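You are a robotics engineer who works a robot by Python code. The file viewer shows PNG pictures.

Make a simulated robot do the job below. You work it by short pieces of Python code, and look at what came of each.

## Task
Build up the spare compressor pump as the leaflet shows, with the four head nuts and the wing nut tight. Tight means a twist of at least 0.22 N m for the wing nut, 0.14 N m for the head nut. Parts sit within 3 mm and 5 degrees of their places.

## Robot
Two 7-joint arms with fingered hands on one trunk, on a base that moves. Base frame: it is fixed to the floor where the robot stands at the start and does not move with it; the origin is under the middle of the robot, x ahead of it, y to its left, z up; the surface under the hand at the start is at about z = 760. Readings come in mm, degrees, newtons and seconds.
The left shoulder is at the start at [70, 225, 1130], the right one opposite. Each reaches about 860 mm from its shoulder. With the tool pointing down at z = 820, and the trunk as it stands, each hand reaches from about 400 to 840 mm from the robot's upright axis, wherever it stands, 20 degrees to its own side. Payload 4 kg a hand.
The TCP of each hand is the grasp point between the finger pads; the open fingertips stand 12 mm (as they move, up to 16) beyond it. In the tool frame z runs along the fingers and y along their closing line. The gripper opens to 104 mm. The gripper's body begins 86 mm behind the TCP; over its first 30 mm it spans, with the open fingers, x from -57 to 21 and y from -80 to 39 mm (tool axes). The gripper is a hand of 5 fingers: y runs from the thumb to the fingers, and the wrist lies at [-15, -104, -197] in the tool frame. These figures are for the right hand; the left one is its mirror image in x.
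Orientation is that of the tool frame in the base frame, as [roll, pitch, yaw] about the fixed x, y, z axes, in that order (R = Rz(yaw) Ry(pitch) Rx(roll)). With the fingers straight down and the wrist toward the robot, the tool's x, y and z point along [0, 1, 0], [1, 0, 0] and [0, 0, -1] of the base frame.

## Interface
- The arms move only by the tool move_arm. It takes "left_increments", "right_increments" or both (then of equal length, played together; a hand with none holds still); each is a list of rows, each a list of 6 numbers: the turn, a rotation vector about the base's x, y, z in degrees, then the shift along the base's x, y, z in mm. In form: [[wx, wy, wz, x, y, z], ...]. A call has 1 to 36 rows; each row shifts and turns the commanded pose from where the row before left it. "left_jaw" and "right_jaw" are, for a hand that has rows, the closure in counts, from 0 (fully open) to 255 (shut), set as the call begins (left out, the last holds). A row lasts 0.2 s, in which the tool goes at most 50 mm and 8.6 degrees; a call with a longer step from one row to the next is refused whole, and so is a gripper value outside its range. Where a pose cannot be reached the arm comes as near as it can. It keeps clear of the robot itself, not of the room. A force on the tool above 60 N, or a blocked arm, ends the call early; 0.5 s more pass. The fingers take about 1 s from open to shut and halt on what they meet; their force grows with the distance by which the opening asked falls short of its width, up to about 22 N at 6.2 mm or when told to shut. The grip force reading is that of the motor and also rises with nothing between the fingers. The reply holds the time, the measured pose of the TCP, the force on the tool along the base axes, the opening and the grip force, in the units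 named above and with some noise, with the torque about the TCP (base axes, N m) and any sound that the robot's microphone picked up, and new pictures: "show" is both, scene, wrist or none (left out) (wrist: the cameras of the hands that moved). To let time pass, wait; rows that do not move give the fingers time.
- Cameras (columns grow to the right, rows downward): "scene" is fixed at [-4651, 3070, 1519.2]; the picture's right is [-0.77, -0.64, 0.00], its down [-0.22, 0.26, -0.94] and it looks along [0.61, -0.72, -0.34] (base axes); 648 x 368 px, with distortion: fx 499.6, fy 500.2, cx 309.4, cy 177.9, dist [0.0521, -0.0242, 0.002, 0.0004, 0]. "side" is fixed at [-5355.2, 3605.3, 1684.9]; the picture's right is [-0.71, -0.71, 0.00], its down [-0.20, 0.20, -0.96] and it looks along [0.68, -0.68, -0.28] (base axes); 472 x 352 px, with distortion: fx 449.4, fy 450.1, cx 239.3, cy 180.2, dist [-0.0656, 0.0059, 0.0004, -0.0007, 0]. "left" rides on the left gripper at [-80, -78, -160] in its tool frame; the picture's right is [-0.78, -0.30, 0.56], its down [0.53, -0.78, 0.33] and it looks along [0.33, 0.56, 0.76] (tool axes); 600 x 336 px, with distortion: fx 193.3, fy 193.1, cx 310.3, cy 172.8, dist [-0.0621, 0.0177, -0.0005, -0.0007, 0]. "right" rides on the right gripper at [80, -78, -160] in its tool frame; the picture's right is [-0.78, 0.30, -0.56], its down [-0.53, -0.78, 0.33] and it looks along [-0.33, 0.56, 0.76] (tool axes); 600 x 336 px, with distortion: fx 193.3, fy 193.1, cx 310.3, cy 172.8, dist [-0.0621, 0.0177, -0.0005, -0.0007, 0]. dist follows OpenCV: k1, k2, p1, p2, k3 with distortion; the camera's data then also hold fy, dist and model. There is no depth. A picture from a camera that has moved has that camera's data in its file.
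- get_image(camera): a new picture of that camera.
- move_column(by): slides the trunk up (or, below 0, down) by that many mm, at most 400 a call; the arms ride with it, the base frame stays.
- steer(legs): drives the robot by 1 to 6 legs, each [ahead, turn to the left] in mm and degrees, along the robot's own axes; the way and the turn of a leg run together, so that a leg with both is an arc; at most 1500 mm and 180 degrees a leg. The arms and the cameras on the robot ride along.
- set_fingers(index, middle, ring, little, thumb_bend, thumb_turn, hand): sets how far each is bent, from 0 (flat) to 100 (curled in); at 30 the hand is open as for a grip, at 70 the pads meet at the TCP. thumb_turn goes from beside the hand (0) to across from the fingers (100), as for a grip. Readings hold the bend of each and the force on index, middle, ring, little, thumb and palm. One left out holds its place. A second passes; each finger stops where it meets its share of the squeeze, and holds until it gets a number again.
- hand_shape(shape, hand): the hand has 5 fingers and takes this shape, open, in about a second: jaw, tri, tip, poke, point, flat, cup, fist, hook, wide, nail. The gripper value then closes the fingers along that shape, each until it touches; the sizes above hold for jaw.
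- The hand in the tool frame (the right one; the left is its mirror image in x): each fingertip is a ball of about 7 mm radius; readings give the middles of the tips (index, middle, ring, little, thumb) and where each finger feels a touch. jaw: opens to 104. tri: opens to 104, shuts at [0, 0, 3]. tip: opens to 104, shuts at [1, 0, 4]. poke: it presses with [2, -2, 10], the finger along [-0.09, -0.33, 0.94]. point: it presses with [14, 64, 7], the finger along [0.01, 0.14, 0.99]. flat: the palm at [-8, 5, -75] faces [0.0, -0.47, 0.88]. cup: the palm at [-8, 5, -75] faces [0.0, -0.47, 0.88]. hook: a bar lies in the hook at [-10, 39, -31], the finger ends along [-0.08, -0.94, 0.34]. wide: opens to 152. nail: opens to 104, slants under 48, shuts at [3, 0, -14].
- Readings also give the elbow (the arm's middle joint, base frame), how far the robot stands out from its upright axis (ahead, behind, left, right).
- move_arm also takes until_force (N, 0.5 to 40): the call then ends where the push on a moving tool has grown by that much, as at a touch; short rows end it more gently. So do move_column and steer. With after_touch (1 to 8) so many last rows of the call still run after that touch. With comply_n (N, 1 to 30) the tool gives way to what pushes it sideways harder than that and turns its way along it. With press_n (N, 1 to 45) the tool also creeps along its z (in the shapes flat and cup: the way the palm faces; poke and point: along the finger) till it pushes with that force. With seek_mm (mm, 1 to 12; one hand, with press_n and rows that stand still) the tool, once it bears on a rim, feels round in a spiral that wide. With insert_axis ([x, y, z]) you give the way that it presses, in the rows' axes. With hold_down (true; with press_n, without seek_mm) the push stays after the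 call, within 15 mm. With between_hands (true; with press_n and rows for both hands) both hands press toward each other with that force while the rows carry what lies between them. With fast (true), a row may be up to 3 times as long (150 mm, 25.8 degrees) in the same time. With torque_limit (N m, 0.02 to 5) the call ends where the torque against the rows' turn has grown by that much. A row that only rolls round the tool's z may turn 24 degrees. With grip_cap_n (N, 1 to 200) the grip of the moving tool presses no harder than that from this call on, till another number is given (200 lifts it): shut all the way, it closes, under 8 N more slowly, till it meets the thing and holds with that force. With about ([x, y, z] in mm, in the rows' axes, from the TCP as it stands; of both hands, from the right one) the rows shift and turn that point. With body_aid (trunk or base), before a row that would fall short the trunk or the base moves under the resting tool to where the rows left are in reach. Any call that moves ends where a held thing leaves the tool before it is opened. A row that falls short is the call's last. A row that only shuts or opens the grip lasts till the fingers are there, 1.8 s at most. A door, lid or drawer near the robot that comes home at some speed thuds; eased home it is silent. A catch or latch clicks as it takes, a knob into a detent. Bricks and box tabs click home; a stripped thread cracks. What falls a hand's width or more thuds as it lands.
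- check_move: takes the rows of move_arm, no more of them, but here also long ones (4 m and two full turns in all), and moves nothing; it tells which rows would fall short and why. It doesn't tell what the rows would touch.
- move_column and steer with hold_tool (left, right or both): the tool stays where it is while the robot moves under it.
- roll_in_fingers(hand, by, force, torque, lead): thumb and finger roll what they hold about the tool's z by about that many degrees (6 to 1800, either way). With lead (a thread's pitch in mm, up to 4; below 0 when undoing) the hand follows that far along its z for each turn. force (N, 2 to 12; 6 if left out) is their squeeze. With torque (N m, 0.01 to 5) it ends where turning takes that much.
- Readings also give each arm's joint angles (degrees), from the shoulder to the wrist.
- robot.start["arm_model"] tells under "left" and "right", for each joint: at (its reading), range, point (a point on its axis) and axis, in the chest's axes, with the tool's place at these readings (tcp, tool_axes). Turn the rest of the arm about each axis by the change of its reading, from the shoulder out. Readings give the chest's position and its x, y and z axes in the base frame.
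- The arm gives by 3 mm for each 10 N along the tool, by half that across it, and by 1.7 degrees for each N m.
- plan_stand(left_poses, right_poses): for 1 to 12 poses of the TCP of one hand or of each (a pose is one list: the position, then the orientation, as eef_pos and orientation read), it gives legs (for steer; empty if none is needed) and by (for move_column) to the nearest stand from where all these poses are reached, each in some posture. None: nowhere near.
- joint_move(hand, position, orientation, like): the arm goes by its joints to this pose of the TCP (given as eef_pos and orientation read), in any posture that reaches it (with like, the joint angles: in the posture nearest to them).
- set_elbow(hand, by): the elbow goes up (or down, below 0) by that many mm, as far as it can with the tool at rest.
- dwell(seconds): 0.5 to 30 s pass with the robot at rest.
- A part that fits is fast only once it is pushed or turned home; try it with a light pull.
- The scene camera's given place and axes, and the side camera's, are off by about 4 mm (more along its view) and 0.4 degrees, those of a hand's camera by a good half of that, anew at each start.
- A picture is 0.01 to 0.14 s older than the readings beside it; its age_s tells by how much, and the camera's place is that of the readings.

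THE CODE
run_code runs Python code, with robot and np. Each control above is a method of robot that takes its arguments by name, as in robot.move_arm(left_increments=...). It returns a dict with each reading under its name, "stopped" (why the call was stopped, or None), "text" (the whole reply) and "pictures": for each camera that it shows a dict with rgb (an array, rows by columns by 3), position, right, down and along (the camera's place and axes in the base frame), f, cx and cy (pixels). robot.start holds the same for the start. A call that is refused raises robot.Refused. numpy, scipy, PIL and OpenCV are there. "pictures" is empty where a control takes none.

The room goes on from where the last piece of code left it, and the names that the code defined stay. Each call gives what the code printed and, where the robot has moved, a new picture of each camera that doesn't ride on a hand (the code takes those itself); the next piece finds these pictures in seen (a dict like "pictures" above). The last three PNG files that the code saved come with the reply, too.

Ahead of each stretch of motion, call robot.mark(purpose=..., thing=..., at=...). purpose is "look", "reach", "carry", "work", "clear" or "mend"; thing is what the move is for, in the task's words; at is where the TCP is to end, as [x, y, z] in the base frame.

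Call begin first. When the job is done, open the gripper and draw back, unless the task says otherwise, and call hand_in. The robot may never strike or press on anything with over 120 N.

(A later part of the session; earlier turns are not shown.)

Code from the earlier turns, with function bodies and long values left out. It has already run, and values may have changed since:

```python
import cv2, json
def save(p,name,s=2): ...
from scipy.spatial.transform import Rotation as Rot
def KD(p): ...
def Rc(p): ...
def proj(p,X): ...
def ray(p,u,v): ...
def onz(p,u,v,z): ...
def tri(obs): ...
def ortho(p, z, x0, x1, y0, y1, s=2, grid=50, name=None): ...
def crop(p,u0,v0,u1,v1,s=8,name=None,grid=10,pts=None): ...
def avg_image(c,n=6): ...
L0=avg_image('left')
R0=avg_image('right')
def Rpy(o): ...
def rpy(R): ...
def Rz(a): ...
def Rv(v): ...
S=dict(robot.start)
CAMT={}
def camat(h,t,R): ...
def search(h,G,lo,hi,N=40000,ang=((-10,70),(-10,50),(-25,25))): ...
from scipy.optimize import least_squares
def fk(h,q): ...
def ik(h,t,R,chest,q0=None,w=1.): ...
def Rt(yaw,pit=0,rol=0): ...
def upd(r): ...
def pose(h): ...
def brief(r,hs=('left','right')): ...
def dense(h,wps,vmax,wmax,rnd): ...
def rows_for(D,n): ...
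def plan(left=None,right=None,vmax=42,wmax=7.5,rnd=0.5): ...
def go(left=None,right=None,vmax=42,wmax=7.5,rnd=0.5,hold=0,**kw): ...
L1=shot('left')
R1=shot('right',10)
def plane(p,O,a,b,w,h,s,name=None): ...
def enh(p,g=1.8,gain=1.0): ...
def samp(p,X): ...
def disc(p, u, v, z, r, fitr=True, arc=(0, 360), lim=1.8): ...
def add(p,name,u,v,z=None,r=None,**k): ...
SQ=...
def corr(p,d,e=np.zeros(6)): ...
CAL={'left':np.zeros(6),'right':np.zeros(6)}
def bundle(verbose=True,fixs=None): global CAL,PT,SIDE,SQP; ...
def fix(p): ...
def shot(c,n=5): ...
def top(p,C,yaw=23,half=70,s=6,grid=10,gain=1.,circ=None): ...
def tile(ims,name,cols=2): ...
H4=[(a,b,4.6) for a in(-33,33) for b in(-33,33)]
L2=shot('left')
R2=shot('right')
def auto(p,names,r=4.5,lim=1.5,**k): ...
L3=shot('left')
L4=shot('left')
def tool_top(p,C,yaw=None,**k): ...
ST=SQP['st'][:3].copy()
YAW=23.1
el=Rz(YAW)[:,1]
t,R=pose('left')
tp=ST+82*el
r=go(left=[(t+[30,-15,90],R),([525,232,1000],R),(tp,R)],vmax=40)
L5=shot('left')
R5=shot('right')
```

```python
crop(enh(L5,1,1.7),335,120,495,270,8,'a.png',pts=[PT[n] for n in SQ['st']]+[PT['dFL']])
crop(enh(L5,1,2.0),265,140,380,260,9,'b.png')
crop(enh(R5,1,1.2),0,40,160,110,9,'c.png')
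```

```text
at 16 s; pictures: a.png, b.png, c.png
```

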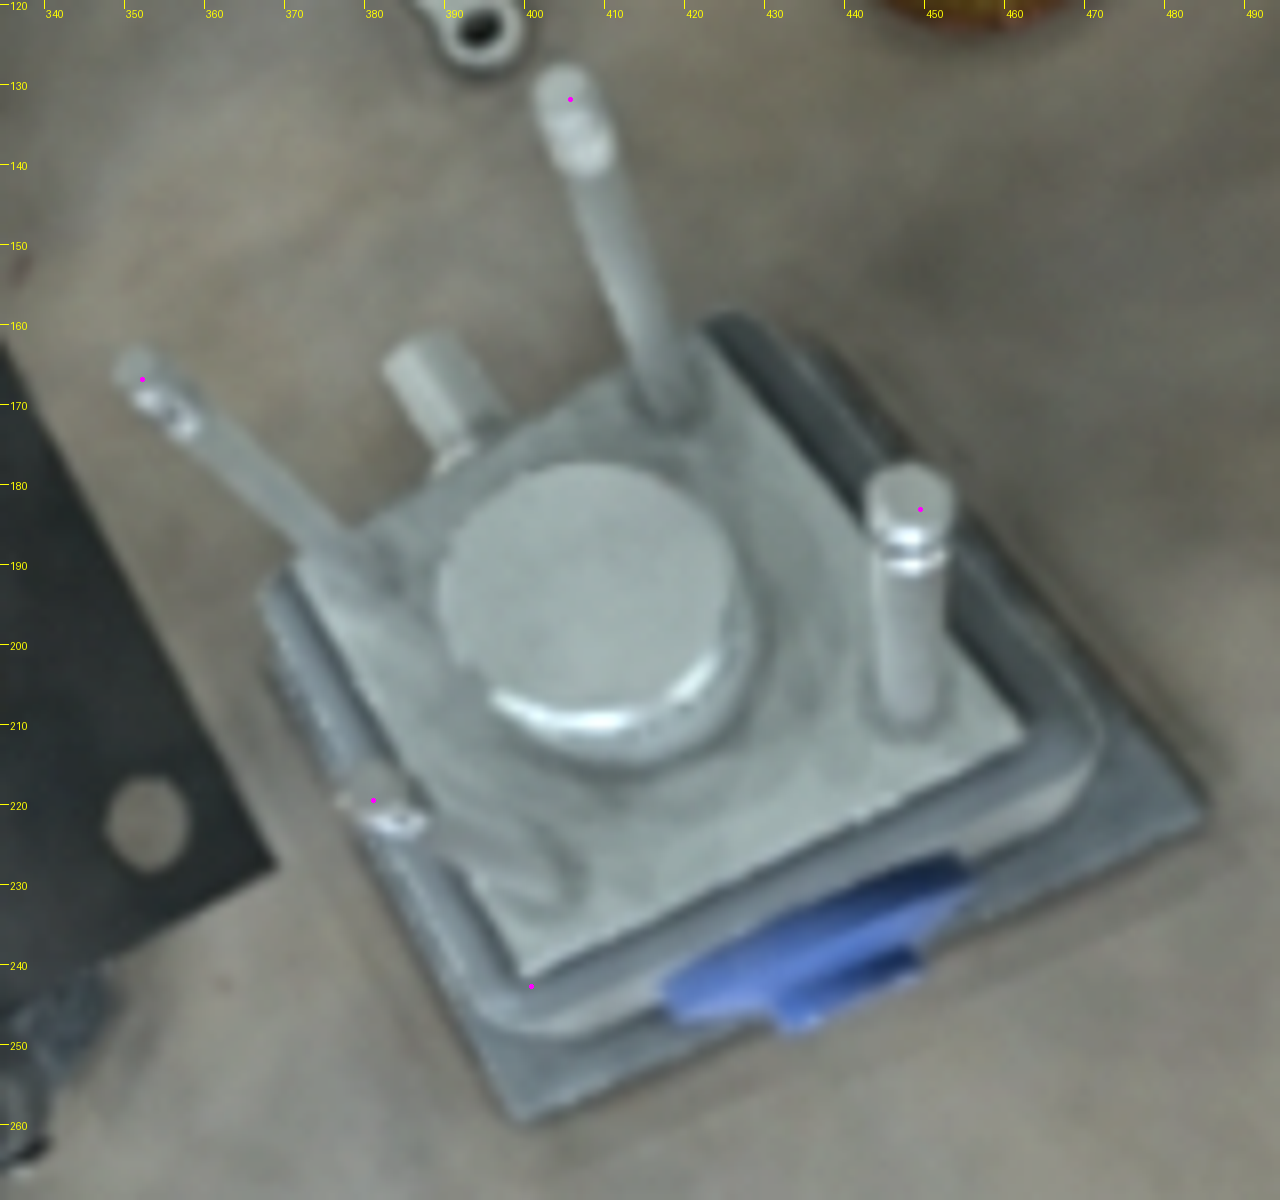

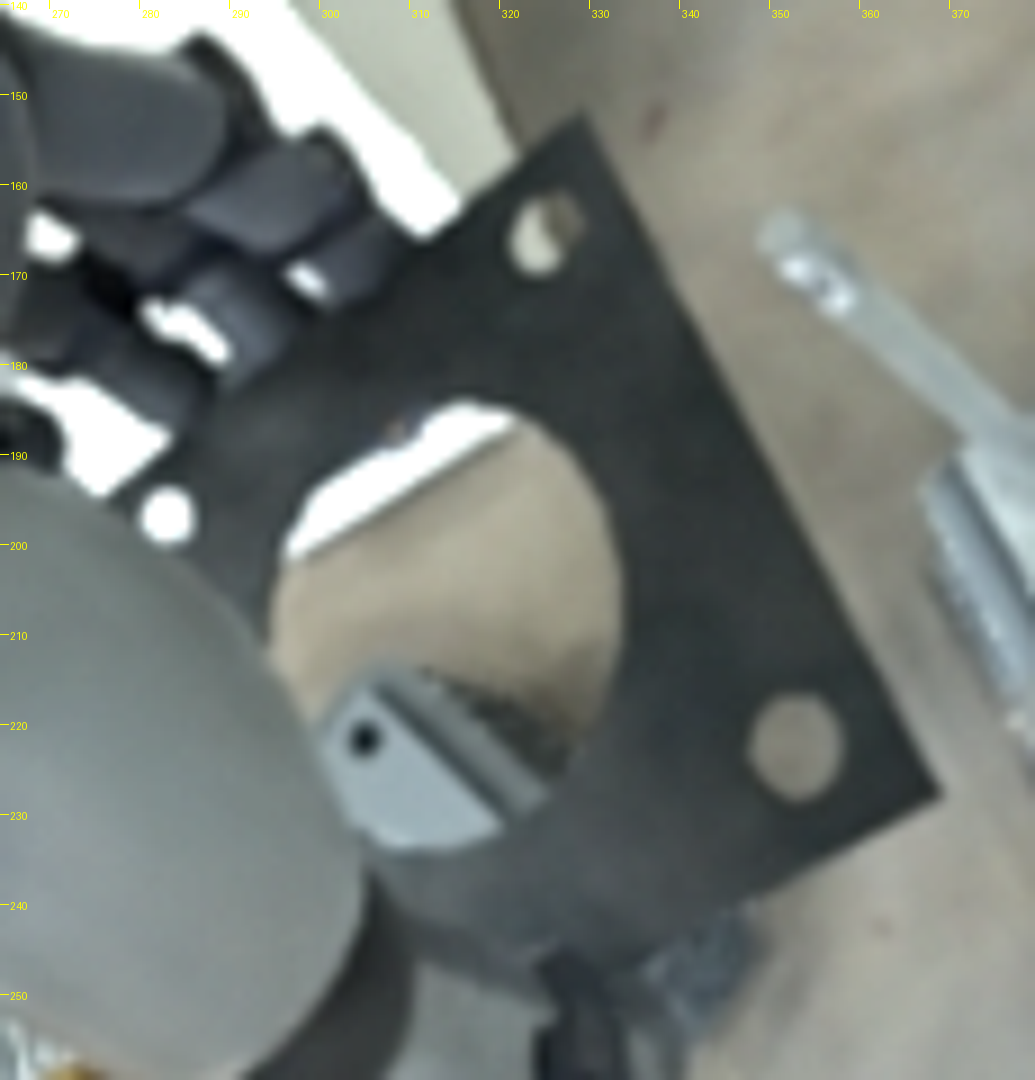

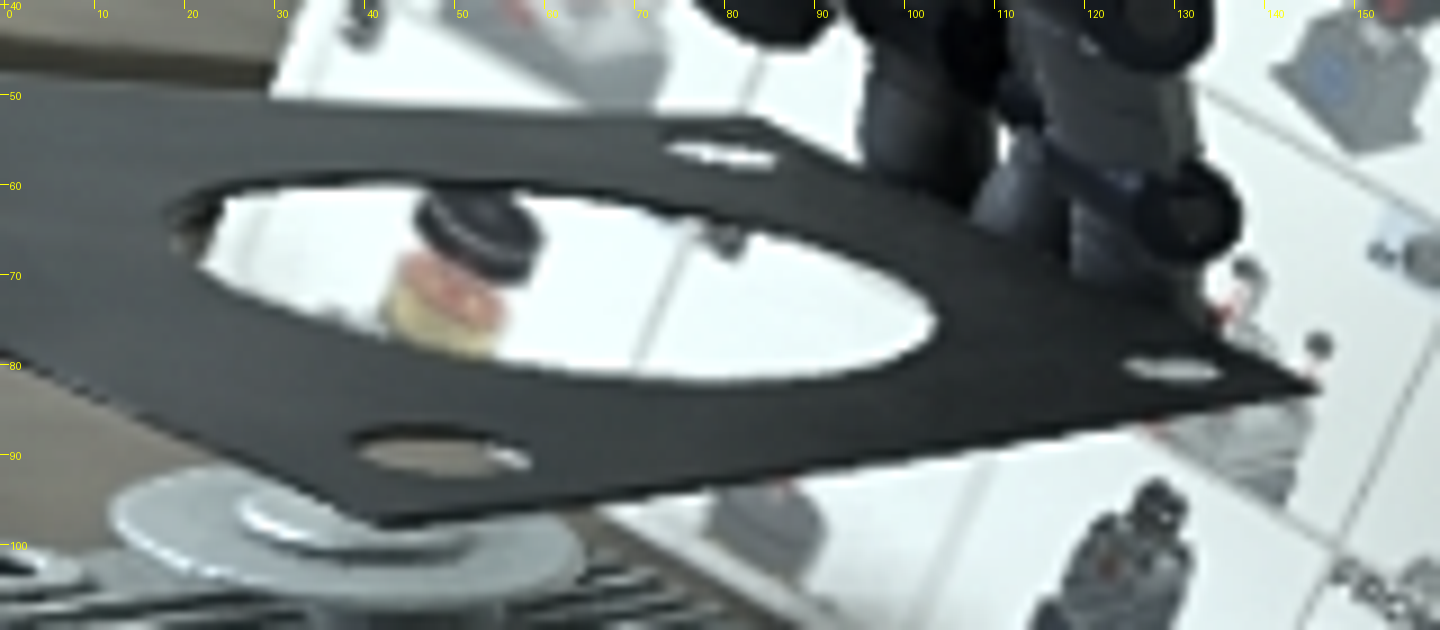

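```python
add(L5,'stBL',351.4,165.7,978,3.2,lim=.6);add(L5,'stBR',404.7,130.7,978,3.3,lim=.6);add(L5,'stFR',448.2,182,978,3.3,lim=.6)
add(L5,'dFL',400,241.7);add(L5,'dFR',462.7,211.5);add(R2,'dFR',149,240.6);add(R0,'dFR',169.8,219.3);add(L5,'dBL',370.8,190.3);add(R0,'dBL',125.5,168.3);add(R2,'dBR',198,198.8);add(R0,'dBR',179,176.5)
add(L5,'pist',407.5,193,895,22.5);add(R2,'pist',147.5,184.5,895,22.5);add(R0,'pist',145,189,895,22.5)
auto(L5,['ring'],6.8,lim=2);auto(L5,['nut1'],3.6,lim=2);auto(L5,['cyB','vpBR','vpBL','g2BR'],4.2,lim=2)
bundle()
def same(pnew,pold):
    for k in ['position','right','down','along','raw']: pnew[k]=pold[k]
    a=np.asarray(pnew['rgb'])[200:330,60:260].mean(2).astype(np.float32);b=np.asarray(pold['rgb'])[200:330,60:260].mean(2).astype(np.float32)
    print('shift',cv2.phaseCorrelate(a,b,cv2.createHanningWindow(a.shape[::-1],cv2.CV_32F)))
same(R5,R2)
MOD={'BR':[33,-33,0],'BL':[33,33,0],'FL':[-33,33,0],'FR':[-33,-33,0],'C':[0,0,0],'cBR':[44,-44,0],'cFR':[-44,-44,0],'cBL':[44,44,0],'cFL':[-44,44,0]}
def fitpart(obs,x0,mod=MOD,pri=(50,50,50,20,20,20)):
    def T(x): return Rz(YAW)@Rv(x[3:])
    def f(x):
        r=np.concatenate([(proj(p,x[:3]+T(x)@mod[n])-[u,v])/.25 for p,n,u,v in obs]);return np.r_[r,(x-x0)/pri]
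    x0=np.array(x0,float);o=least_squares(f,x0,loss='soft_l1',f_scale=1.5);sd=np.sqrt(np.diag(np.linalg.inv(o.jac.T@o.jac)))
    with np.printoptions(precision=2):
        print('pose',o.x,'sd',sd);print(' '.join('%s%s(%.1f,%.1f)'%(ob[0]['hand'][0],ob[1],*(e*.25)) for ob,e in zip(obs,o.fun[:-6].reshape(-1,2))))
        print('rel to studs (f,l,z)',Rz(YAW).T@(o.x[:3]-SQP['st'][:3]),'yaw err',round(o.x[5]+YAW-SQP['st'][3],2))
    return o.x
def D(p,n,u,v,z,r,**k):
    a,b,rr=disc(p,u,v,z,r,**k);print(n,round(a,2),round(b,2),round(rr,2));return (p,n,a,b)
ob=[D(L5,'BR',325.3,165.2,1006,4.3),D(L5,'BL',283,196.8,1006,4.3),D(L5,'FR',353,222.3,1006,4.3),D(L5,'C',313.5,208,1006,23.8),(L5,'cBR',329,152),(L5,'cFR',369.4,227.8),
 D(R5,'FR',48,89.7,1006,4.2,lim=.7),D(R5,'BR',129.7,80.3,1006,4.2,lim=.7),D(R5,'BL',79.5,56.6,1006,4.2,lim=.7),D(R5,'C',64,70.3,1006,23.8,lim=3),(R5,'cBR',146.5,82.4),(R5,'cFR',41.5,97.6),(R5,'cBL',84,52.6)]
x=fitpart(ob,[*S['left_eef_pos'],0,0,0]);x2=fitpart(ob[:6],[*S['left_eef_pos'],0,0,0]);x3=fitpart(ob[6:],[*S['left_eef_pos'],0,0,0])
```

```text
stBL 351.39 165.79 d -0.0 0.1 r 3.31
stBR 404.53 130.73 d -0.2 0.0 r 3.47
stFR 448.13 182.53 d -0.1 0.5 r 4.31
pist 407.25 193.85 d -0.2 0.8 r 23.05
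pist 148.67 183.91 d 1.2 -0.6 r 21.8
pist 145.6 188.89 d 0.6 -0.1 r 21.72
ring 395.6 122.19 d -0.0 -1.7 r 8.09
nut1 520.49 191.07 d 0.2 -1.3 r 5.02
cyB 325.36 244.73 d -1.4 0.7 r 2.07
vpBR 282.25 315.57 d -0.6 -0.7 r 3.65
vpBL 261.89 322.83 d -0.6 -0.8 r 3.73
g2BR 252.28 326.33 d -0.6 -0.8 r 3.7
g1BR(-0.0,0.0) g1BL(-0.0,-0.1) g1FR(-0.0,0.1) g1FL(-0.0,0.4) g1C(0.1,0.1) cyA(0.1,0.1) cyB(0.2,0.1) cyC(0.1,-0.0) cyD(0.1,0.1) vpBR(-0.1,-0.0) vpBL(-0.1,-0.1) vpFR(-0.1,-0.0) vpFL(-0.0,-0.1) g2BR(0.0,-0.1) g2BL(0.1,-0.0) g2FR(-0.1,-0.1) hdBR(0.1,0.1) hdFR(-0.1,-0.1) hdFL(-0.0,0.1) stBL(-0.2,-0.2) stBR(-0.5,0.1) stFR(0.0,0.1) nut1(0.2,-0.2) dFL(0.1,0.1) lfBR(-0.1,-0.3)
g1BR(-0.1,-0.1) g1BL(-0.0,-0.1) g1FR(0.2,-0.1) g1C(-0.1,-0.1) cyA(0.0,-0.0) cyB(-0.2,0.1) cyC(-0.1,-0.1) cyD(0.1,-0.2) vpBR(0.0,-0.1) g2BL(0.0,0.1) g2FR(-0.1,0.0) g2FL(-0.0,0.0) vpFL(-0.0,0.0) g1FL(-0.0,0.1) lfBR(0.2,0.1)
cyB(0.0,0.0) stBL(0.1,-0.1) stBR(0.3,-0.1) stFR(-0.4,-0.2) stFL(0.0,0.4) nut1(0.4,0.1) ring(0.4,0.1) dFL(-0.1,0.1) lfBR(-0.2,-0.4) dFR(-0.2,-0.4) dBL(-0.0,-0.0) dBR(-0.3,0.5) pist(0.0,-0.0)
cyD(-0.0,-0.1) cyA(-0.3,-0.1) hdBL(0.2,0.3) hdBR(-0.4,0.3) hdFR(0.0,-0.2) ring(0.1,-0.0) lfBR(-0.0,0.1)
g1BR(0.0,0.0) g1BL(0.1,0.0) g1FR(-0.1,-0.0) cyA(0.1,-0.1) cyB(-0.0,-0.0) cyC(-0.2,0.1) cyD(0.1,-0.0) vpFL(0.0,0.2) vpFR(-0.0,0.1) g2FR(0.0,-0.0) hdFR(-0.1,-0.3) g1C(0.0,-0.0) hdBR(-0.0,0.1)
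cyA(0.0,0.1) cyB(0.0,0.1) cyD(-0.2,0.0) ring(0.0,-0.1) stFL(-0.1,-0.1) stFR(-0.1,0.1) stBR(0.1,0.1) dFL(0.3,-0.2) nut1(0.1,-0.1) lfBR(0.0,0.1) hdBR(-0.0,-0.1) dFR(0.1,0.0) dBR(0.4,-0.1) pist(-0.2,0.1)
stBL(-0.2,0.2) stBR(0.2,0.2) stFR(0.1,-0.4) dFL(0.0,0.2) dFR(0.1,0.1) dBL(0.0,0.0) pist(-0.1,-0.3) ring(-0.2,0.6) nut1(-0.3,0.3) cyB(0.8,-1.4) vpBR(0.1,-0.1) vpBL(0.1,0.1) g2BR(0.1,0.0)
cal [ 0.33  1.45 -3.19 -0.11  0.16  0.03 -0.8   0.39 -5.05  0.19  0.33 -0.12] 
sd [0.83 1.16 1.06 0.08 0.08 0.08 1.27 0.93 0.88 0.09 0.08 0.07] side 65.99 0.11
g1 [397.91 319.03 776.24  23.12] [0.96 0.91 1.37 0.14]
vp [355.69 418.31 782.44  23.21] [0.97 0.98 1.4  0.18]
g2 [313.28 517.57 775.71  23.01] [1.   1.12 1.48 0.22]
hd [552.   479.09 786.82  26.11] [0.96 0.96 1.41 0.15]
st [609.33 103.87 978.99  23.13] [0.91 0.84 1.22 0.12]
cy [546.93 309.   832.57  49.54] [0.92 0.85 1.28 0.11]
{'dBL': [632.8, 162.1, 859.7], 'dBR': [667.8, 80.7, 856.1], 'dFL': [550.8, 127.2, 856.1], 'dFR': [586.5, 44.8, 857.7], 'g1C': [398.1, 319.1, 774.8], 'lfBR': [704.9, 284.9, 764.2], 'nut1': [622.6, -38.0, 778.3], 'pist': [609.4, 103.5, 896.4], 'ring': [807.7, 117.1, 773.4]}
shift ((-0.27105377131078967, 0.3025161699683565), 0.9451227391560872)
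BR 325.09 165.42 4.75
BL 283.09 196.74 3.42
FR 352.99 222.41 4.75
C 312.78 208.28 24.18
FR 48.57 89.62 4.73
BR 129.91 80.51 4.19
BL 80.23 56.67 3.67
C 67.53 70.79 22.54
pose [ 575.79  180.46 1005.89   -4.42   -1.16    0.86] sd [0.08 0.19 0.15 0.2  0.21 0.1 ]
lBR(0.0,-0.0) lBL(-0.5,1.6) lFR(-0.2,0.8) lC(-0.5,0.7) lcBR(0.2,-0.6) lcFR(0.3,1.3) rFR(0.7,-0.0) rBR(0.1,-0.3) rBL(0.2,0.0) rC(-0.3,-0.0) rcBR(0.6,0.2) rcFR(0.1,-0.2) rcBL(0.0,0.2)
rel to studs (f,l,z) [-0.8  83.61 26.9 ] yaw err 0.83
pose [578.26 183.51 999.92  -3.61  -4.49   0.26] sd [0.4  0.6  1.14 0.49 0.95 0.26]
lBR(0.0,0.2) lBL(-0.2,0.3) lFR(0.0,-0.2) lC(0.3,-0.3) lcBR(0.0,-0.2) lcFR(-0.1,0.2)
rel to studs (f,l,z) [ 2.67 85.44 20.94] yaw err 0.23
pose [ 575.81  181.71 1005.3    -4.26   -1.33    0.69] sd [0.14 1.15 0.53 0.25 0.23 0.13]
rFR(0.4,0.1) rBR(-0.3,-0.3) rBL(0.1,-0.1) rC(-0.4,-0.0) rcBR(0.2,0.2) rcFR(-0.1,-0.1) rcBL(0.0,0.1)
rel to studs (f,l,z) [-0.3  84.75 26.31] yaw err 0.66
at 16 s; pictures: none, as the robot has not moved
```

```python
def target(h,x,c2,yaw2=None):
    t,R=pose(h);Rg=Rz(YAW)@Rv(x[3:]);R2_=Rz(SQP['st'][3] if yaw2 is None else yaw2);dR=R2_@Rg.T
    return np.array(c2)+dR@(t-x[:3]),dR@R
ST=SQP['st'][:3].copy()
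t2,R2n=target('left',x,ST+[0,0,5]);print(t2,rpy(R2n))
r=go(left=[(t2+[0,0,15]+15*el,R2n),(t2,R2n)],vmax=22,rnd=.4)
L6=shot('left');R6=shot('right')
crop(enh(L6,1,2.0),265,140,400,260,9,'a.png',pts=[PT[n] for n in SQ['st']]);crop(enh(R6,1,1.2),30,80,220,200,7,'b.png',pts=[PT[n] for n in SQ['st']]);print(r['text'].split('left_touch')[1][:120])
```

```text
[611.1 100.5 984. ] [-178.9   -4.5  112. ]
t 17.8 stopped None
  left [611.4, 102.6, 984.0] [-179.0, -4.4, 112.0] F [-0.1, 0.0, -0.4] T [0.01, 0.01, 0.0] w 81.8 g 8.4 ff [4.8, 1.6, 1.3, 0.0, 7.5, 0.1]
: [[-5.8, 45.4, 0.9], [10.7, 45.0, 2.5], [26.5, 44.3, 0.8], -, [0.6, -44.4, 2.2]]
left_joint angles: [57.5, 16.6, -55.9,
at 18 s; pictures: scene, side, a.png, b.png
```

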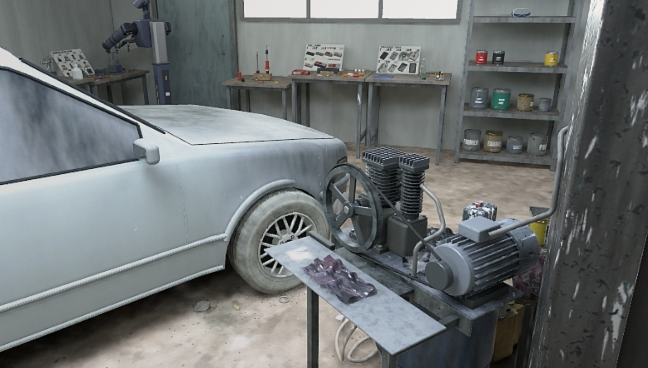

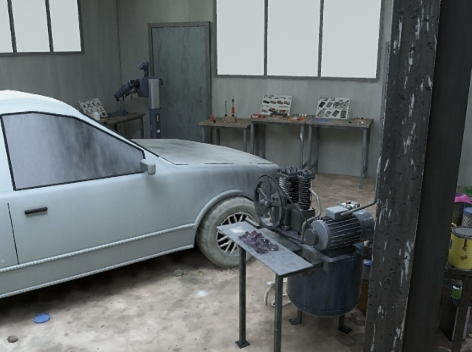

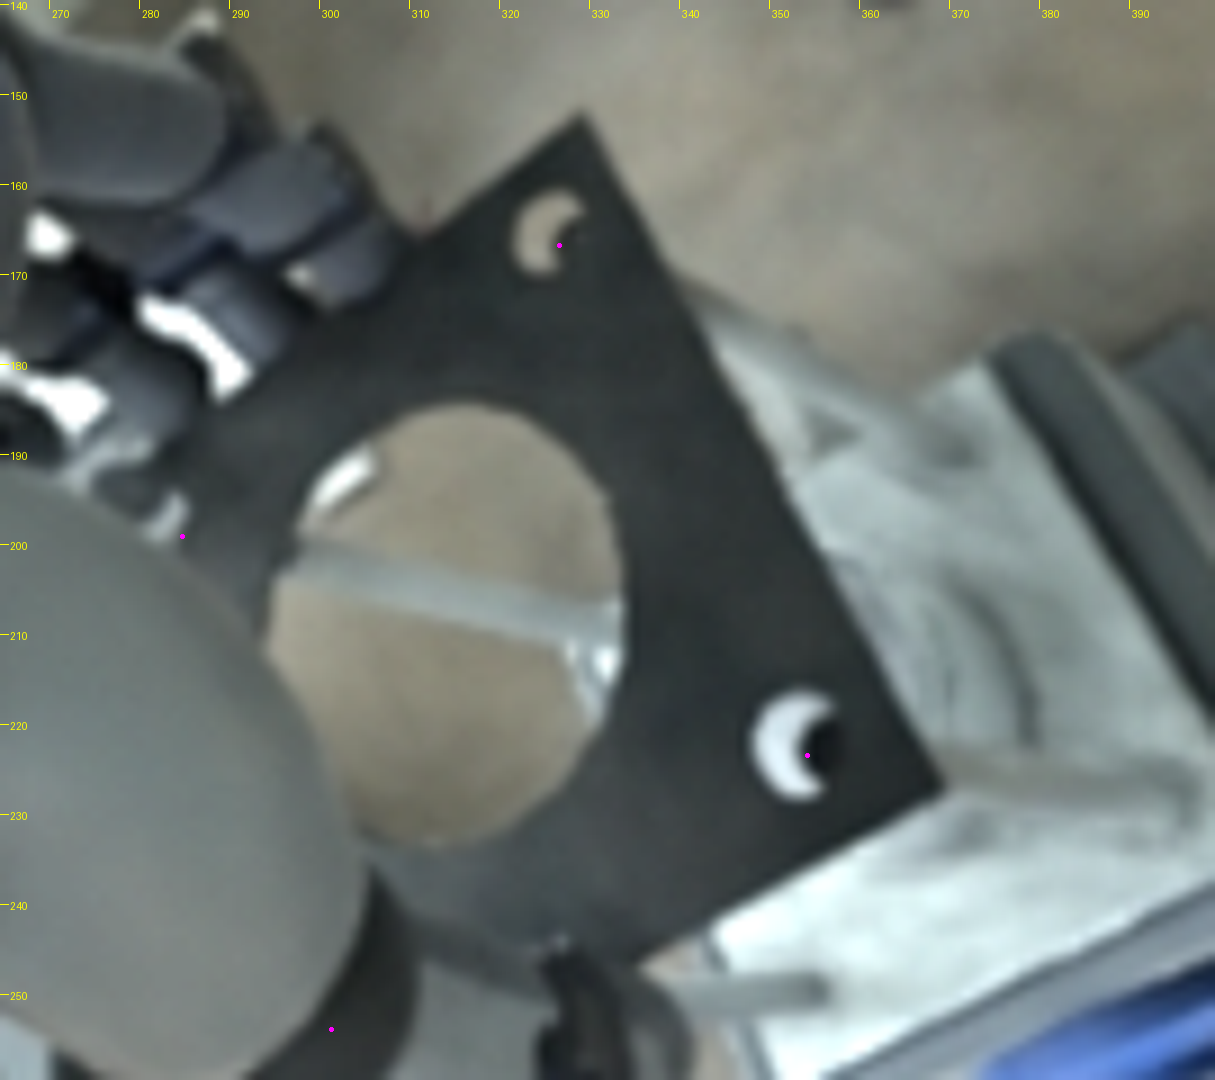

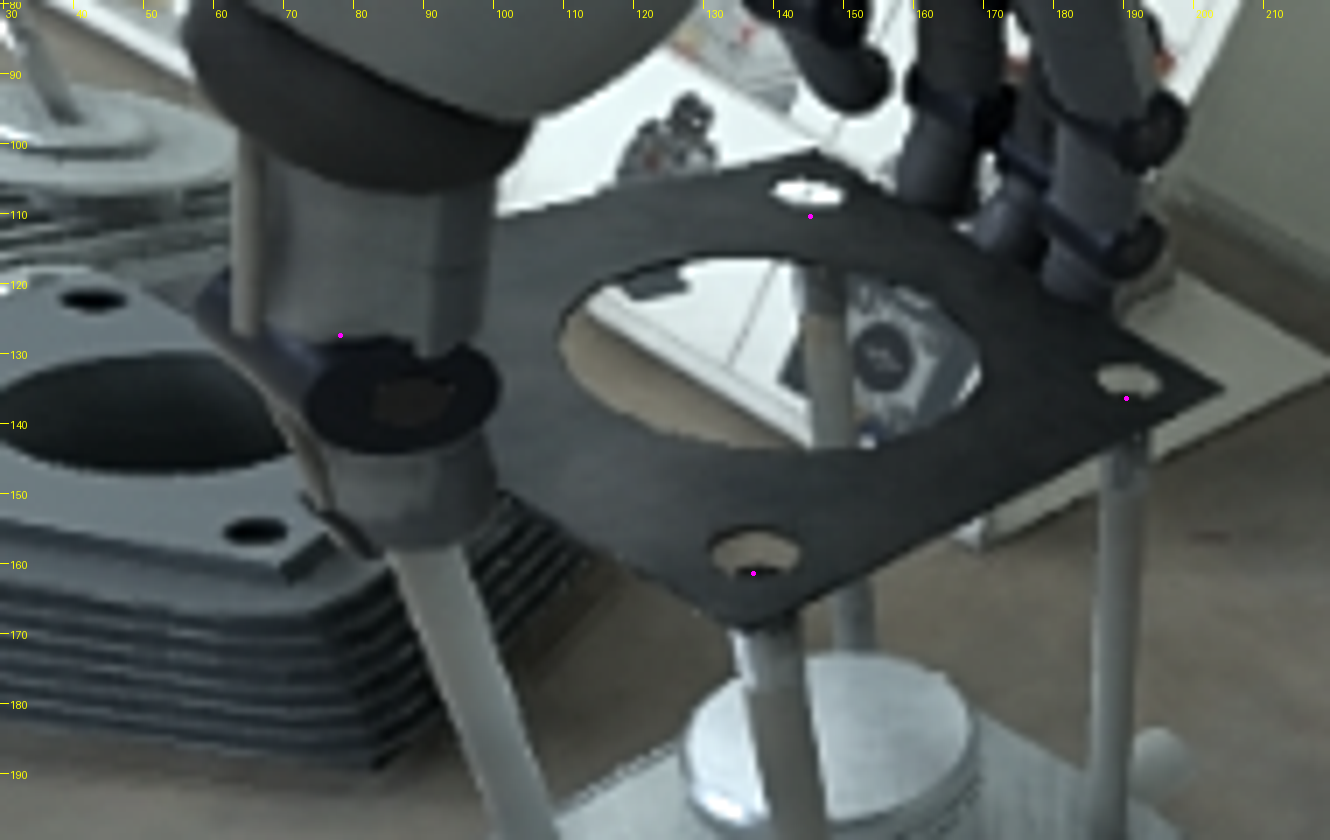

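```python
def fit2(obs,stat,x0,mod=MOD,pri=(50,50,50,20,20,20),sig=.25,pp=(.7,.7,.7,.12,.12,.12)):
    pics=[];[pics.append(o[0]) for o in obs+stat if not any(o[0] is q for q in pics)]
    ix=lambda p:[i for i,q in enumerate(pics) if q is p][0]
    def T(x): return Rz(YAW)@Rv(x[3:6])
    def cams(x): return [corr(p,CAL[p['hand']],x[6+6*i:12+6*i]) for i,p in enumerate(pics)]
    def f(x):
        c=cams(x)
        r=[(proj(c[ix(p)],x[:3]+T(x)@mod[n])-[u,v])/sig for p,n,u,v in obs]+[(proj(c[ix(p)],PT[n])-[u,v])/sig for p,n,u,v in stat]
        r=np.concatenate(r);r=np.sign(r)*np.sqrt(2*1.5**2*(np.sqrt(1+(r/1.5)**2)-1))
        return np.r_[r,(x[:6]-x0)/pri,x[6:]/np.tile(pp,len(pics))]
    x0=np.array(x0,float);o=least_squares(f,np.r_[x0,np.zeros(6*len(pics))]);sd=np.sqrt(np.diag(np.linalg.inv(o.jac.T@o.jac)))
    for p,c in zip(pics,cams(o.x)):
        for k in ['position','right','down','along']: p[k]=c[k]
    with np.printoptions(precision=2):
        print('pose',o.x[:6],'sd',sd[:6],'\ncams',o.x[6:]);print(' '.join('%s%s(%.1f,%.1f)'%(ob[0]['hand'][0],ob[1],*(e*sig)) for ob,e in zip(obs+stat,o.fun[:2*len(obs+stat)].reshape(-1,2))))
        print('rel to studs (f,l,z)',Rz(YAW).T@(o.x[:3]-SQP['st'][:3]),'yaw err',round(o.x[5]+YAW-SQP['st'][3],2))
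    return o.x[:6]
def A(p,n,r=4.5,**k):
    q=proj(p,PT[n]);return D(p,n,q[0],q[1],PT[n][2],r,**k)
obsL=[D(L6,'BR',325.2,165.3,984,4.7,fitr=False,arc=(-30,170),lim=.7),D(L6,'FR',353,222.3,984,4.7,fitr=False,arc=(0,220),lim=.7),D(L6,'C',313,208.3,984,24),(L6,'cBR',329,151.8),(L6,'cFR',369.6,227.6)]
obsR=[D(R6,'FR',137.5,158.4,984,4.6,lim=.7),D(R6,'BR',190.8,133.8,984,4.5,lim=.7),D(R6,'BL',145,107,984,4.3,lim=.7),D(R6,'C',140.5,128.8,984,24,lim=3),(R6,'cBR',204.5,135),(R6,'cBL',146,100.6)]
stat=[D(L6,'stFR',357.8,222.6,979,3.9,fitr=False,arc=(50,170),lim=1),D(L6,'stBR',329.3,166.7,979,3.9,fitr=False,arc=(20,130),lim=1),(L6,'dBR',373.5,179.6),A(L6,'nut1',3.8,lim=3),A(L6,'ring',6.8,lim=3),
 A(R6,'cyB'),A(R6,'cyD'),A(R6,'nut1',4),A(R6,'ring',6.3),A(R6,'pist',21.8)]
x=fit2(obsL+obsR,stat,[*S['left_eef_pos'],0,0,0])
crop(enh(L6,1,2.0),310,145,375,240,11,'a.png',pts=[PT[n] for n in SQ['st']]+[PT[n]+3.9*np.array([np.cos(a),np.sin(a),0]) for n in SQ['st'] for a in np.arange(0,6.28,.5)])
```

```text
BR 325.49 165.34 4.7
FR 353.25 222.41 4.7
C 312.74 208.43 24.77
FR 137.69 158.17 3.87
BR 190.76 133.77 4.53
BL 145.04 107.07 4.33
C 141.92 129.53 24.69
stFR 357.19 222.17 3.9
stBR 329.19 166.2 3.9
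nut1 471.71 205.91 3.55
ring 362.31 133.57 5.76
cyB 66.16 155.49 4.52
cyD 42.93 122.44 4.39
nut1 205.61 295.22 3.99
ring 245.84 188.66 6.21
pist 148.84 184.06 21.56
pose [609.56 105.63 982.8    0.9   -0.26   0.35] sd [0.22 0.4  0.5  0.25 0.33 0.13] 
cams [-2.46  0.72 -0.76  0.04  0.08 -0.12 -0.02 -0.17 -0.98  0.13  0.02 -0.05]
lBR(-0.2,0.2) lFR(-0.1,-0.4) lC(-0.0,-0.0) lcBR(0.3,0.0) lcFR(0.2,-0.0) rFR(-0.1,0.1) rBR(-0.2,-0.1) rBL(0.1,-0.0) rC(-0.2,-0.2) rcBR(0.1,-0.1) rcBL(0.1,0.1) lstFR(-0.6,0.4) lstBR(-0.5,0.2) ldBR(-0.1,0.3) lnut1(0.7,-0.5) lring(0.4,-0.4) rcyB(0.1,-0.0) rcyD(-0.0,-0.1) rnut1(0.2,0.0) rring(0.2,-0.0) rpist(-0.1,0.1)
rel to studs (f,l,z) [0.9  1.54 3.81] yaw err 0.32
at 18 s; pictures: a.png
```

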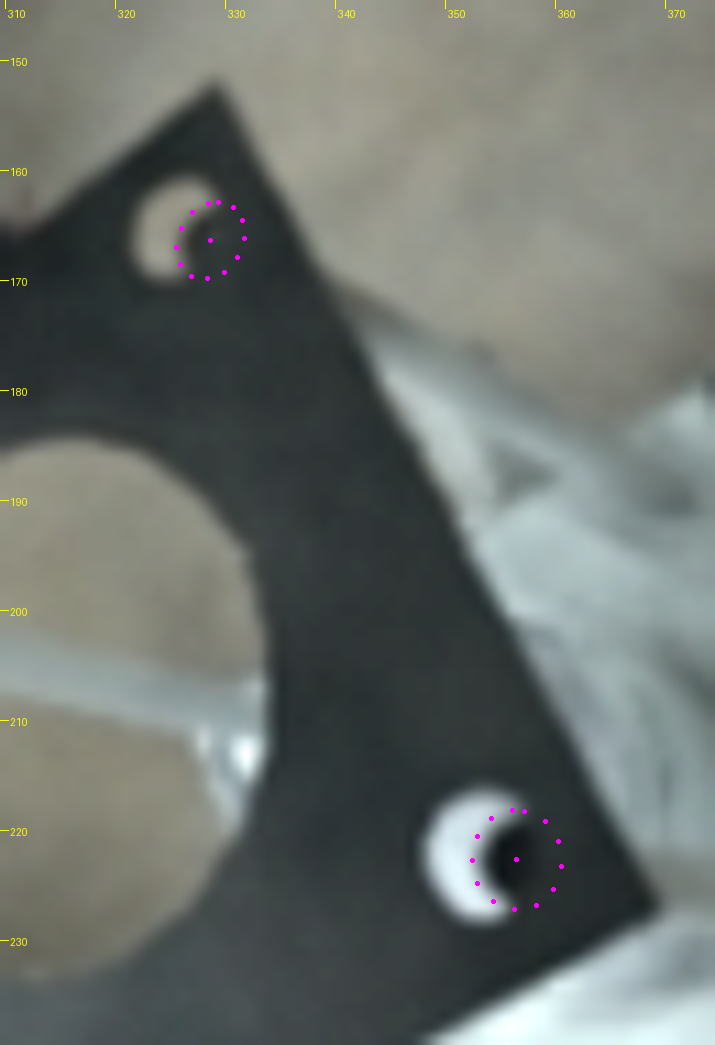

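```python
def rel(h,d,w=(0,0,0),n=1,frame=True,hold=0,**kw):
    d=Rz(YAW)@np.array(d,float) if frame else np.array(d,float);w=Rz(YAW)@np.array(w,float) if frame else np.array(w,float)
    r=upd(robot.move_arm(**{h+'_increments':[(np.r_[w,d]/n).round(4).tolist()]*n+[[0]*6]*hold},**kw));brief(r,[h]);return r
r=rel('left',[-.9,-1.5,-2.3],[-.8,.2,-.3],n=2,until_force=2)
L7=shot('left');R7=shot('right')
tile([crop(enh(L7,1,2.0),270,145,375,240,7),crop(enh(R7,1,1.4),120,95,210,180,8)],'a.png')
```

```text
t 18.6 stopped None
  left [611.9, 99.1, 981.7] [-178.6, -3.9, 111.9] F [0.6, 0.1, -1.0] T [0.0, -0.04, 0.02] w 81.8 g 7.8 ff [4.7, 1.6, 1.3, 0.0, 7.6, 0.1]
at 19 s; pictures: scene, side, a.png
```

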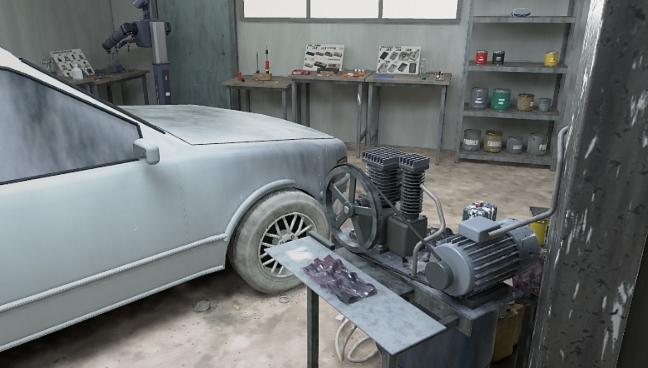

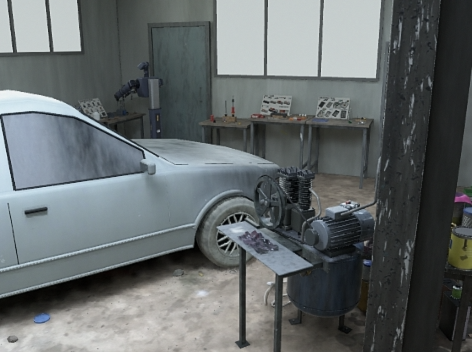

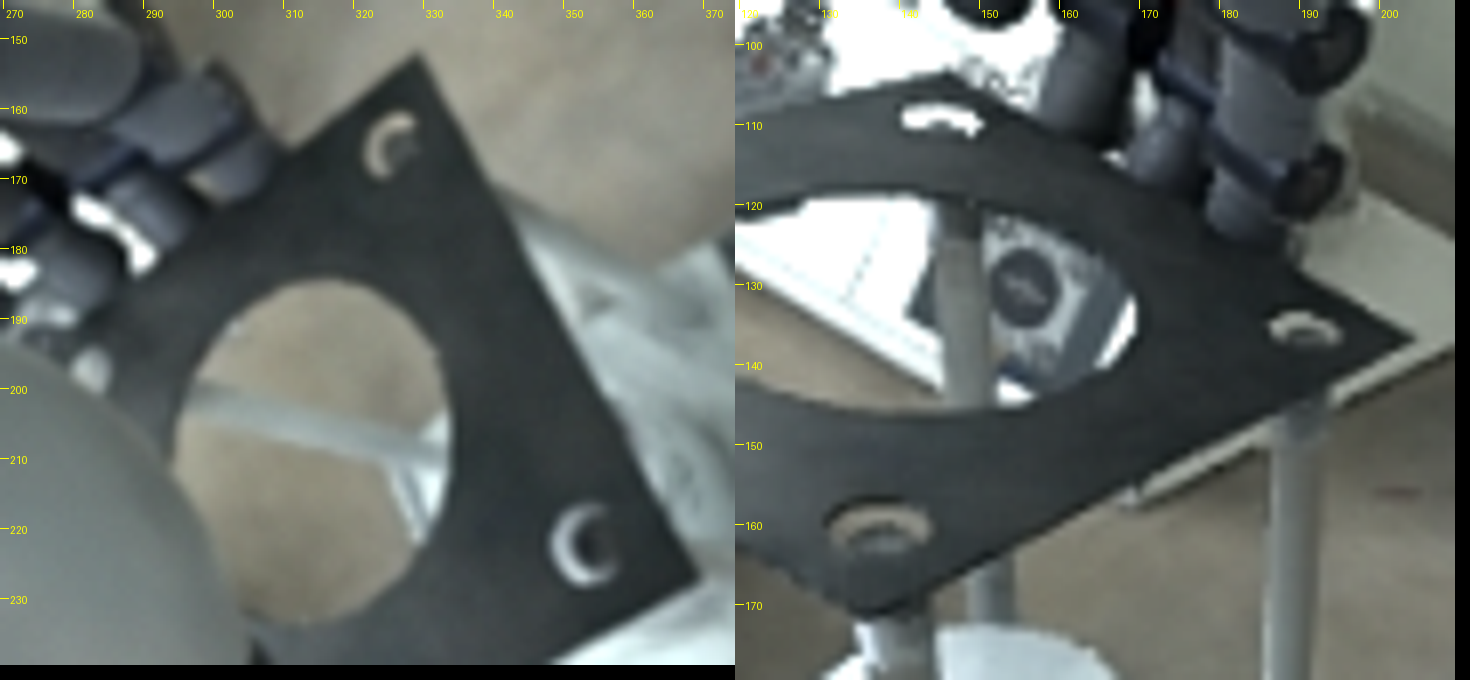

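```python
rows=[np.r_[0,0,0,Rz(YAW)@[-.55,-.75,-.5]].tolist()]+[[0,0,0,0,0,-1.5]]*2+[[0,0,0,0,0,-3]]*2
r=upd(robot.move_arm(left_increments=rows,until_force=2.5));brief(r,['left'])
L8=shot('left');R8=shot('right')
tile([crop(enh(L8,1,2.0),270,145,375,240,7),crop(enh(R8,1,1.4),120,95,210,180,8)],'a.png')
```

```text
t 20.0 stopped None
  left [611.8, 99.5, 972.1] [-178.6, -3.9, 111.9] F [0.1, 0.7, -0.5] T [-0.02, 0.0, 0.02] w 81.9 g 7.9 ff [5.0, 1.8, 1.1, 0.0, 7.5, 0.0]
at 20 s; pictures: scene, side, a.png
```

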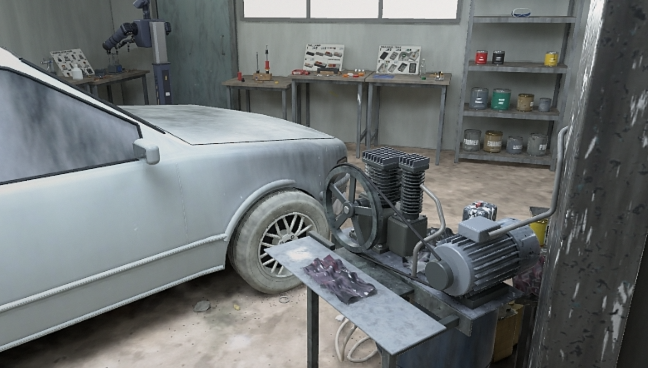

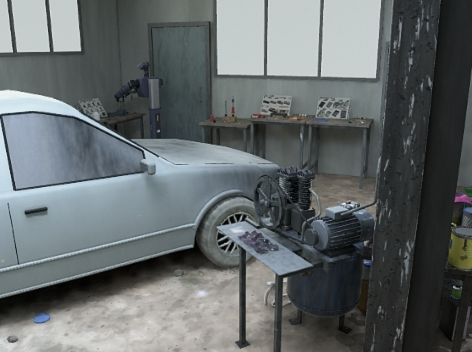

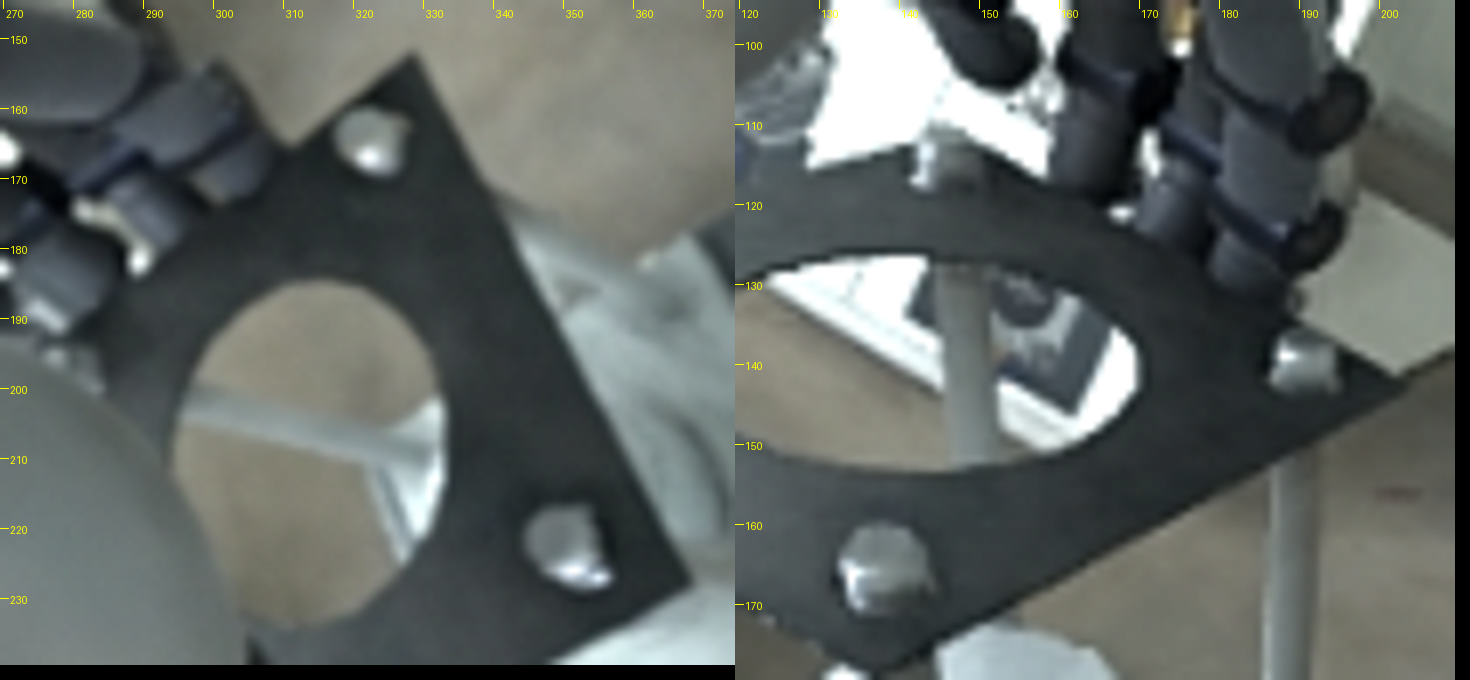

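```python
r=upd(robot.set_fingers(little=22,hand='left'));brief(r,['left']);print(r['left_fingertips'])
r=upd(robot.move_arm(left_increments=[[0,0,0,0,0,-5]]*8,until_force=2.5));brief(r,['left'])
L8=shot('left');R8=shot('right')
tile([crop(enh(L8,1,2.0),230,120,400,280,4),crop(enh(R8,1,1.4),30,70,230,240,4)],'a.png')
```

```text
t 20.9 stopped None
  left [611.8, 99.6, 972.2] [-178.6, -3.9, 111.9] F [0.0, 0.7, -0.6] T [-0.02, -0.02, -0.02] w 83.6 g 6.5 ff [3.6, 2.2, 1.3, 0.0, 7.0, 0.0]
[[-5.6, 48.8, 3.5], [11.1, 48.8, 4.0], [26.9, 48.5, 0.3], [42.3, 49.3, -15.2], [-0.5, -48.5, 2.0]]
t 23.1 stopped stopped in row 8 (left hand): the force on the tool changed by as much as was asked; the commanded pose now lies on the row's line, as far along as the tool got
  left [611.5, 98.5, 940.0] [-178.5, -3.8, 111.9] F [-0.7, 0.3, -0.5] T [0.01, 0.02, -0.01] w 83.7 g 7.0 ff [3.3, 2.4, 1.5, 0.1, 6.8, 0.1]
at 23 s; pictures: scene, side, a.png
```

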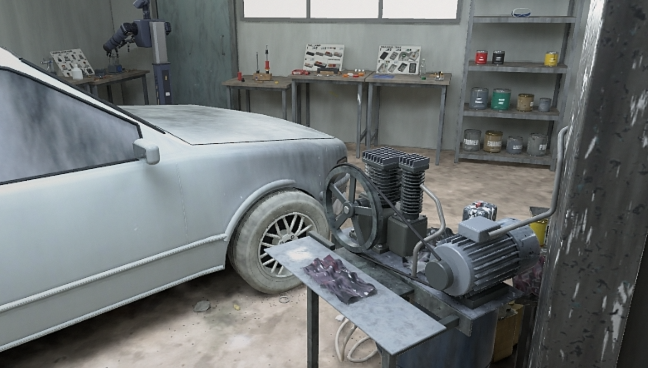

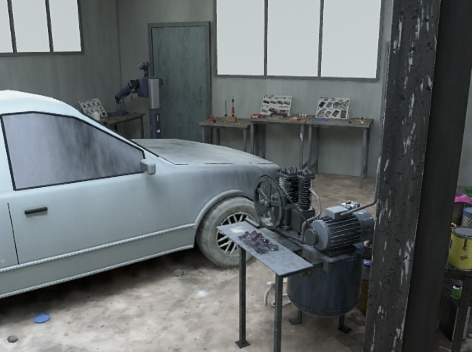

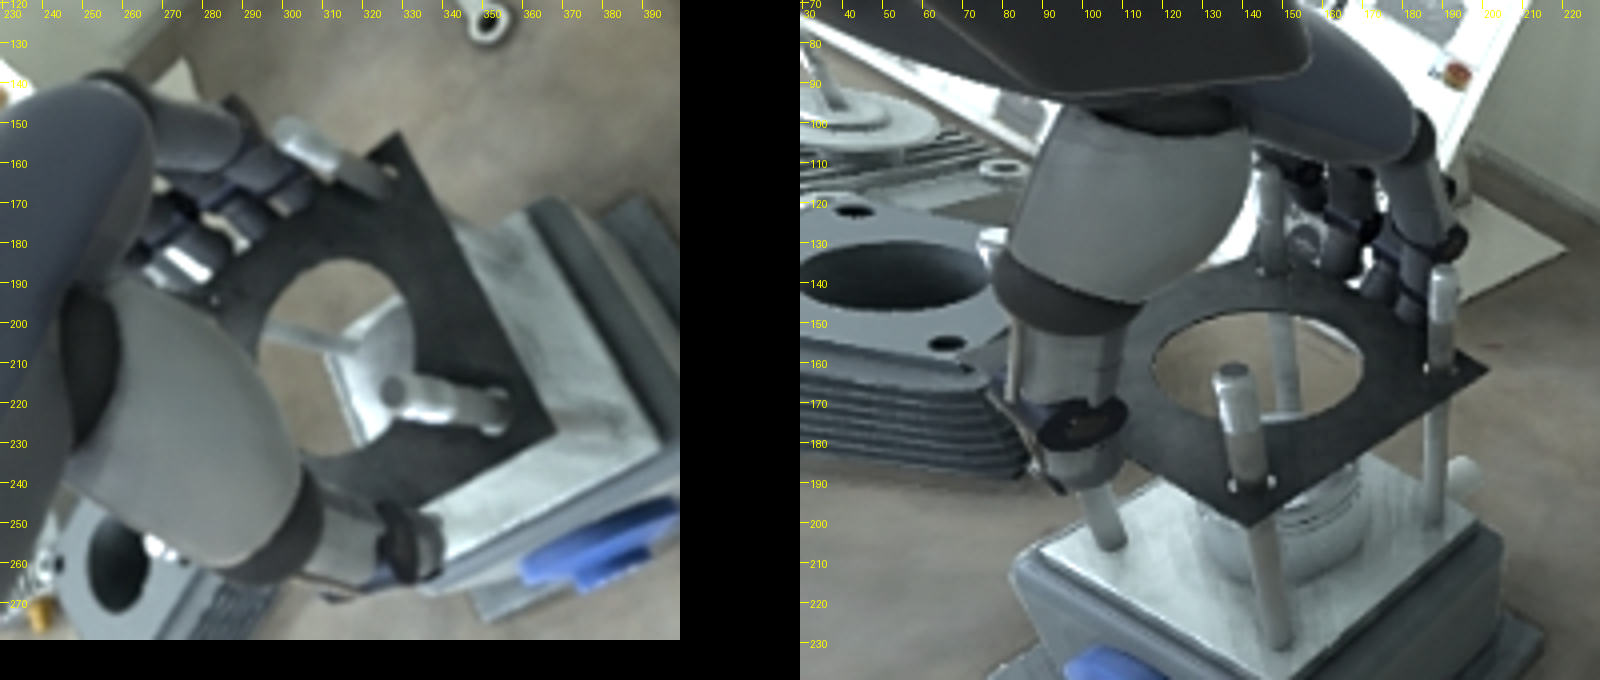

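```python
r=upd(robot.move_arm(left_increments=[[0,0,0,0,0,-4]]*4,until_force=3));brief(r,['left']);print(r['text'].split('left_touch')[1][:130])
L8=shot('left');R8=shot('right')
tile([crop(enh(L8,1,2.0),230,120,400,280,4),crop(enh(R8,1,1.4),30,70,230,240,4)],'a.png')
```

```text
t 24.6 stopped stopped in row 4 (left hand): the force on the tool changed by as much as was asked; the commanded pose now lies on the row's line, as far along as the tool got
  left [611.2, 99.1, 927.8] [-178.7, -3.6, 112.0] F [0.3, -0.3, -1.1] T [0.01, -0.02, 0.01] w 83.7 g 7.7 ff [3.3, 2.4, 1.5, 0.1, 6.8, 0.1]
: [[-5.8, 45.1, -0.2], [11.0, 44.7, 2.3], [26.7, 44.6, 1.2], -, [0.6, -42.4, 1.5]]
left_joint angles: [52.3, 16.4, -57.3, 87.0, 16
at 25 s; pictures: scene, side, a.png
```

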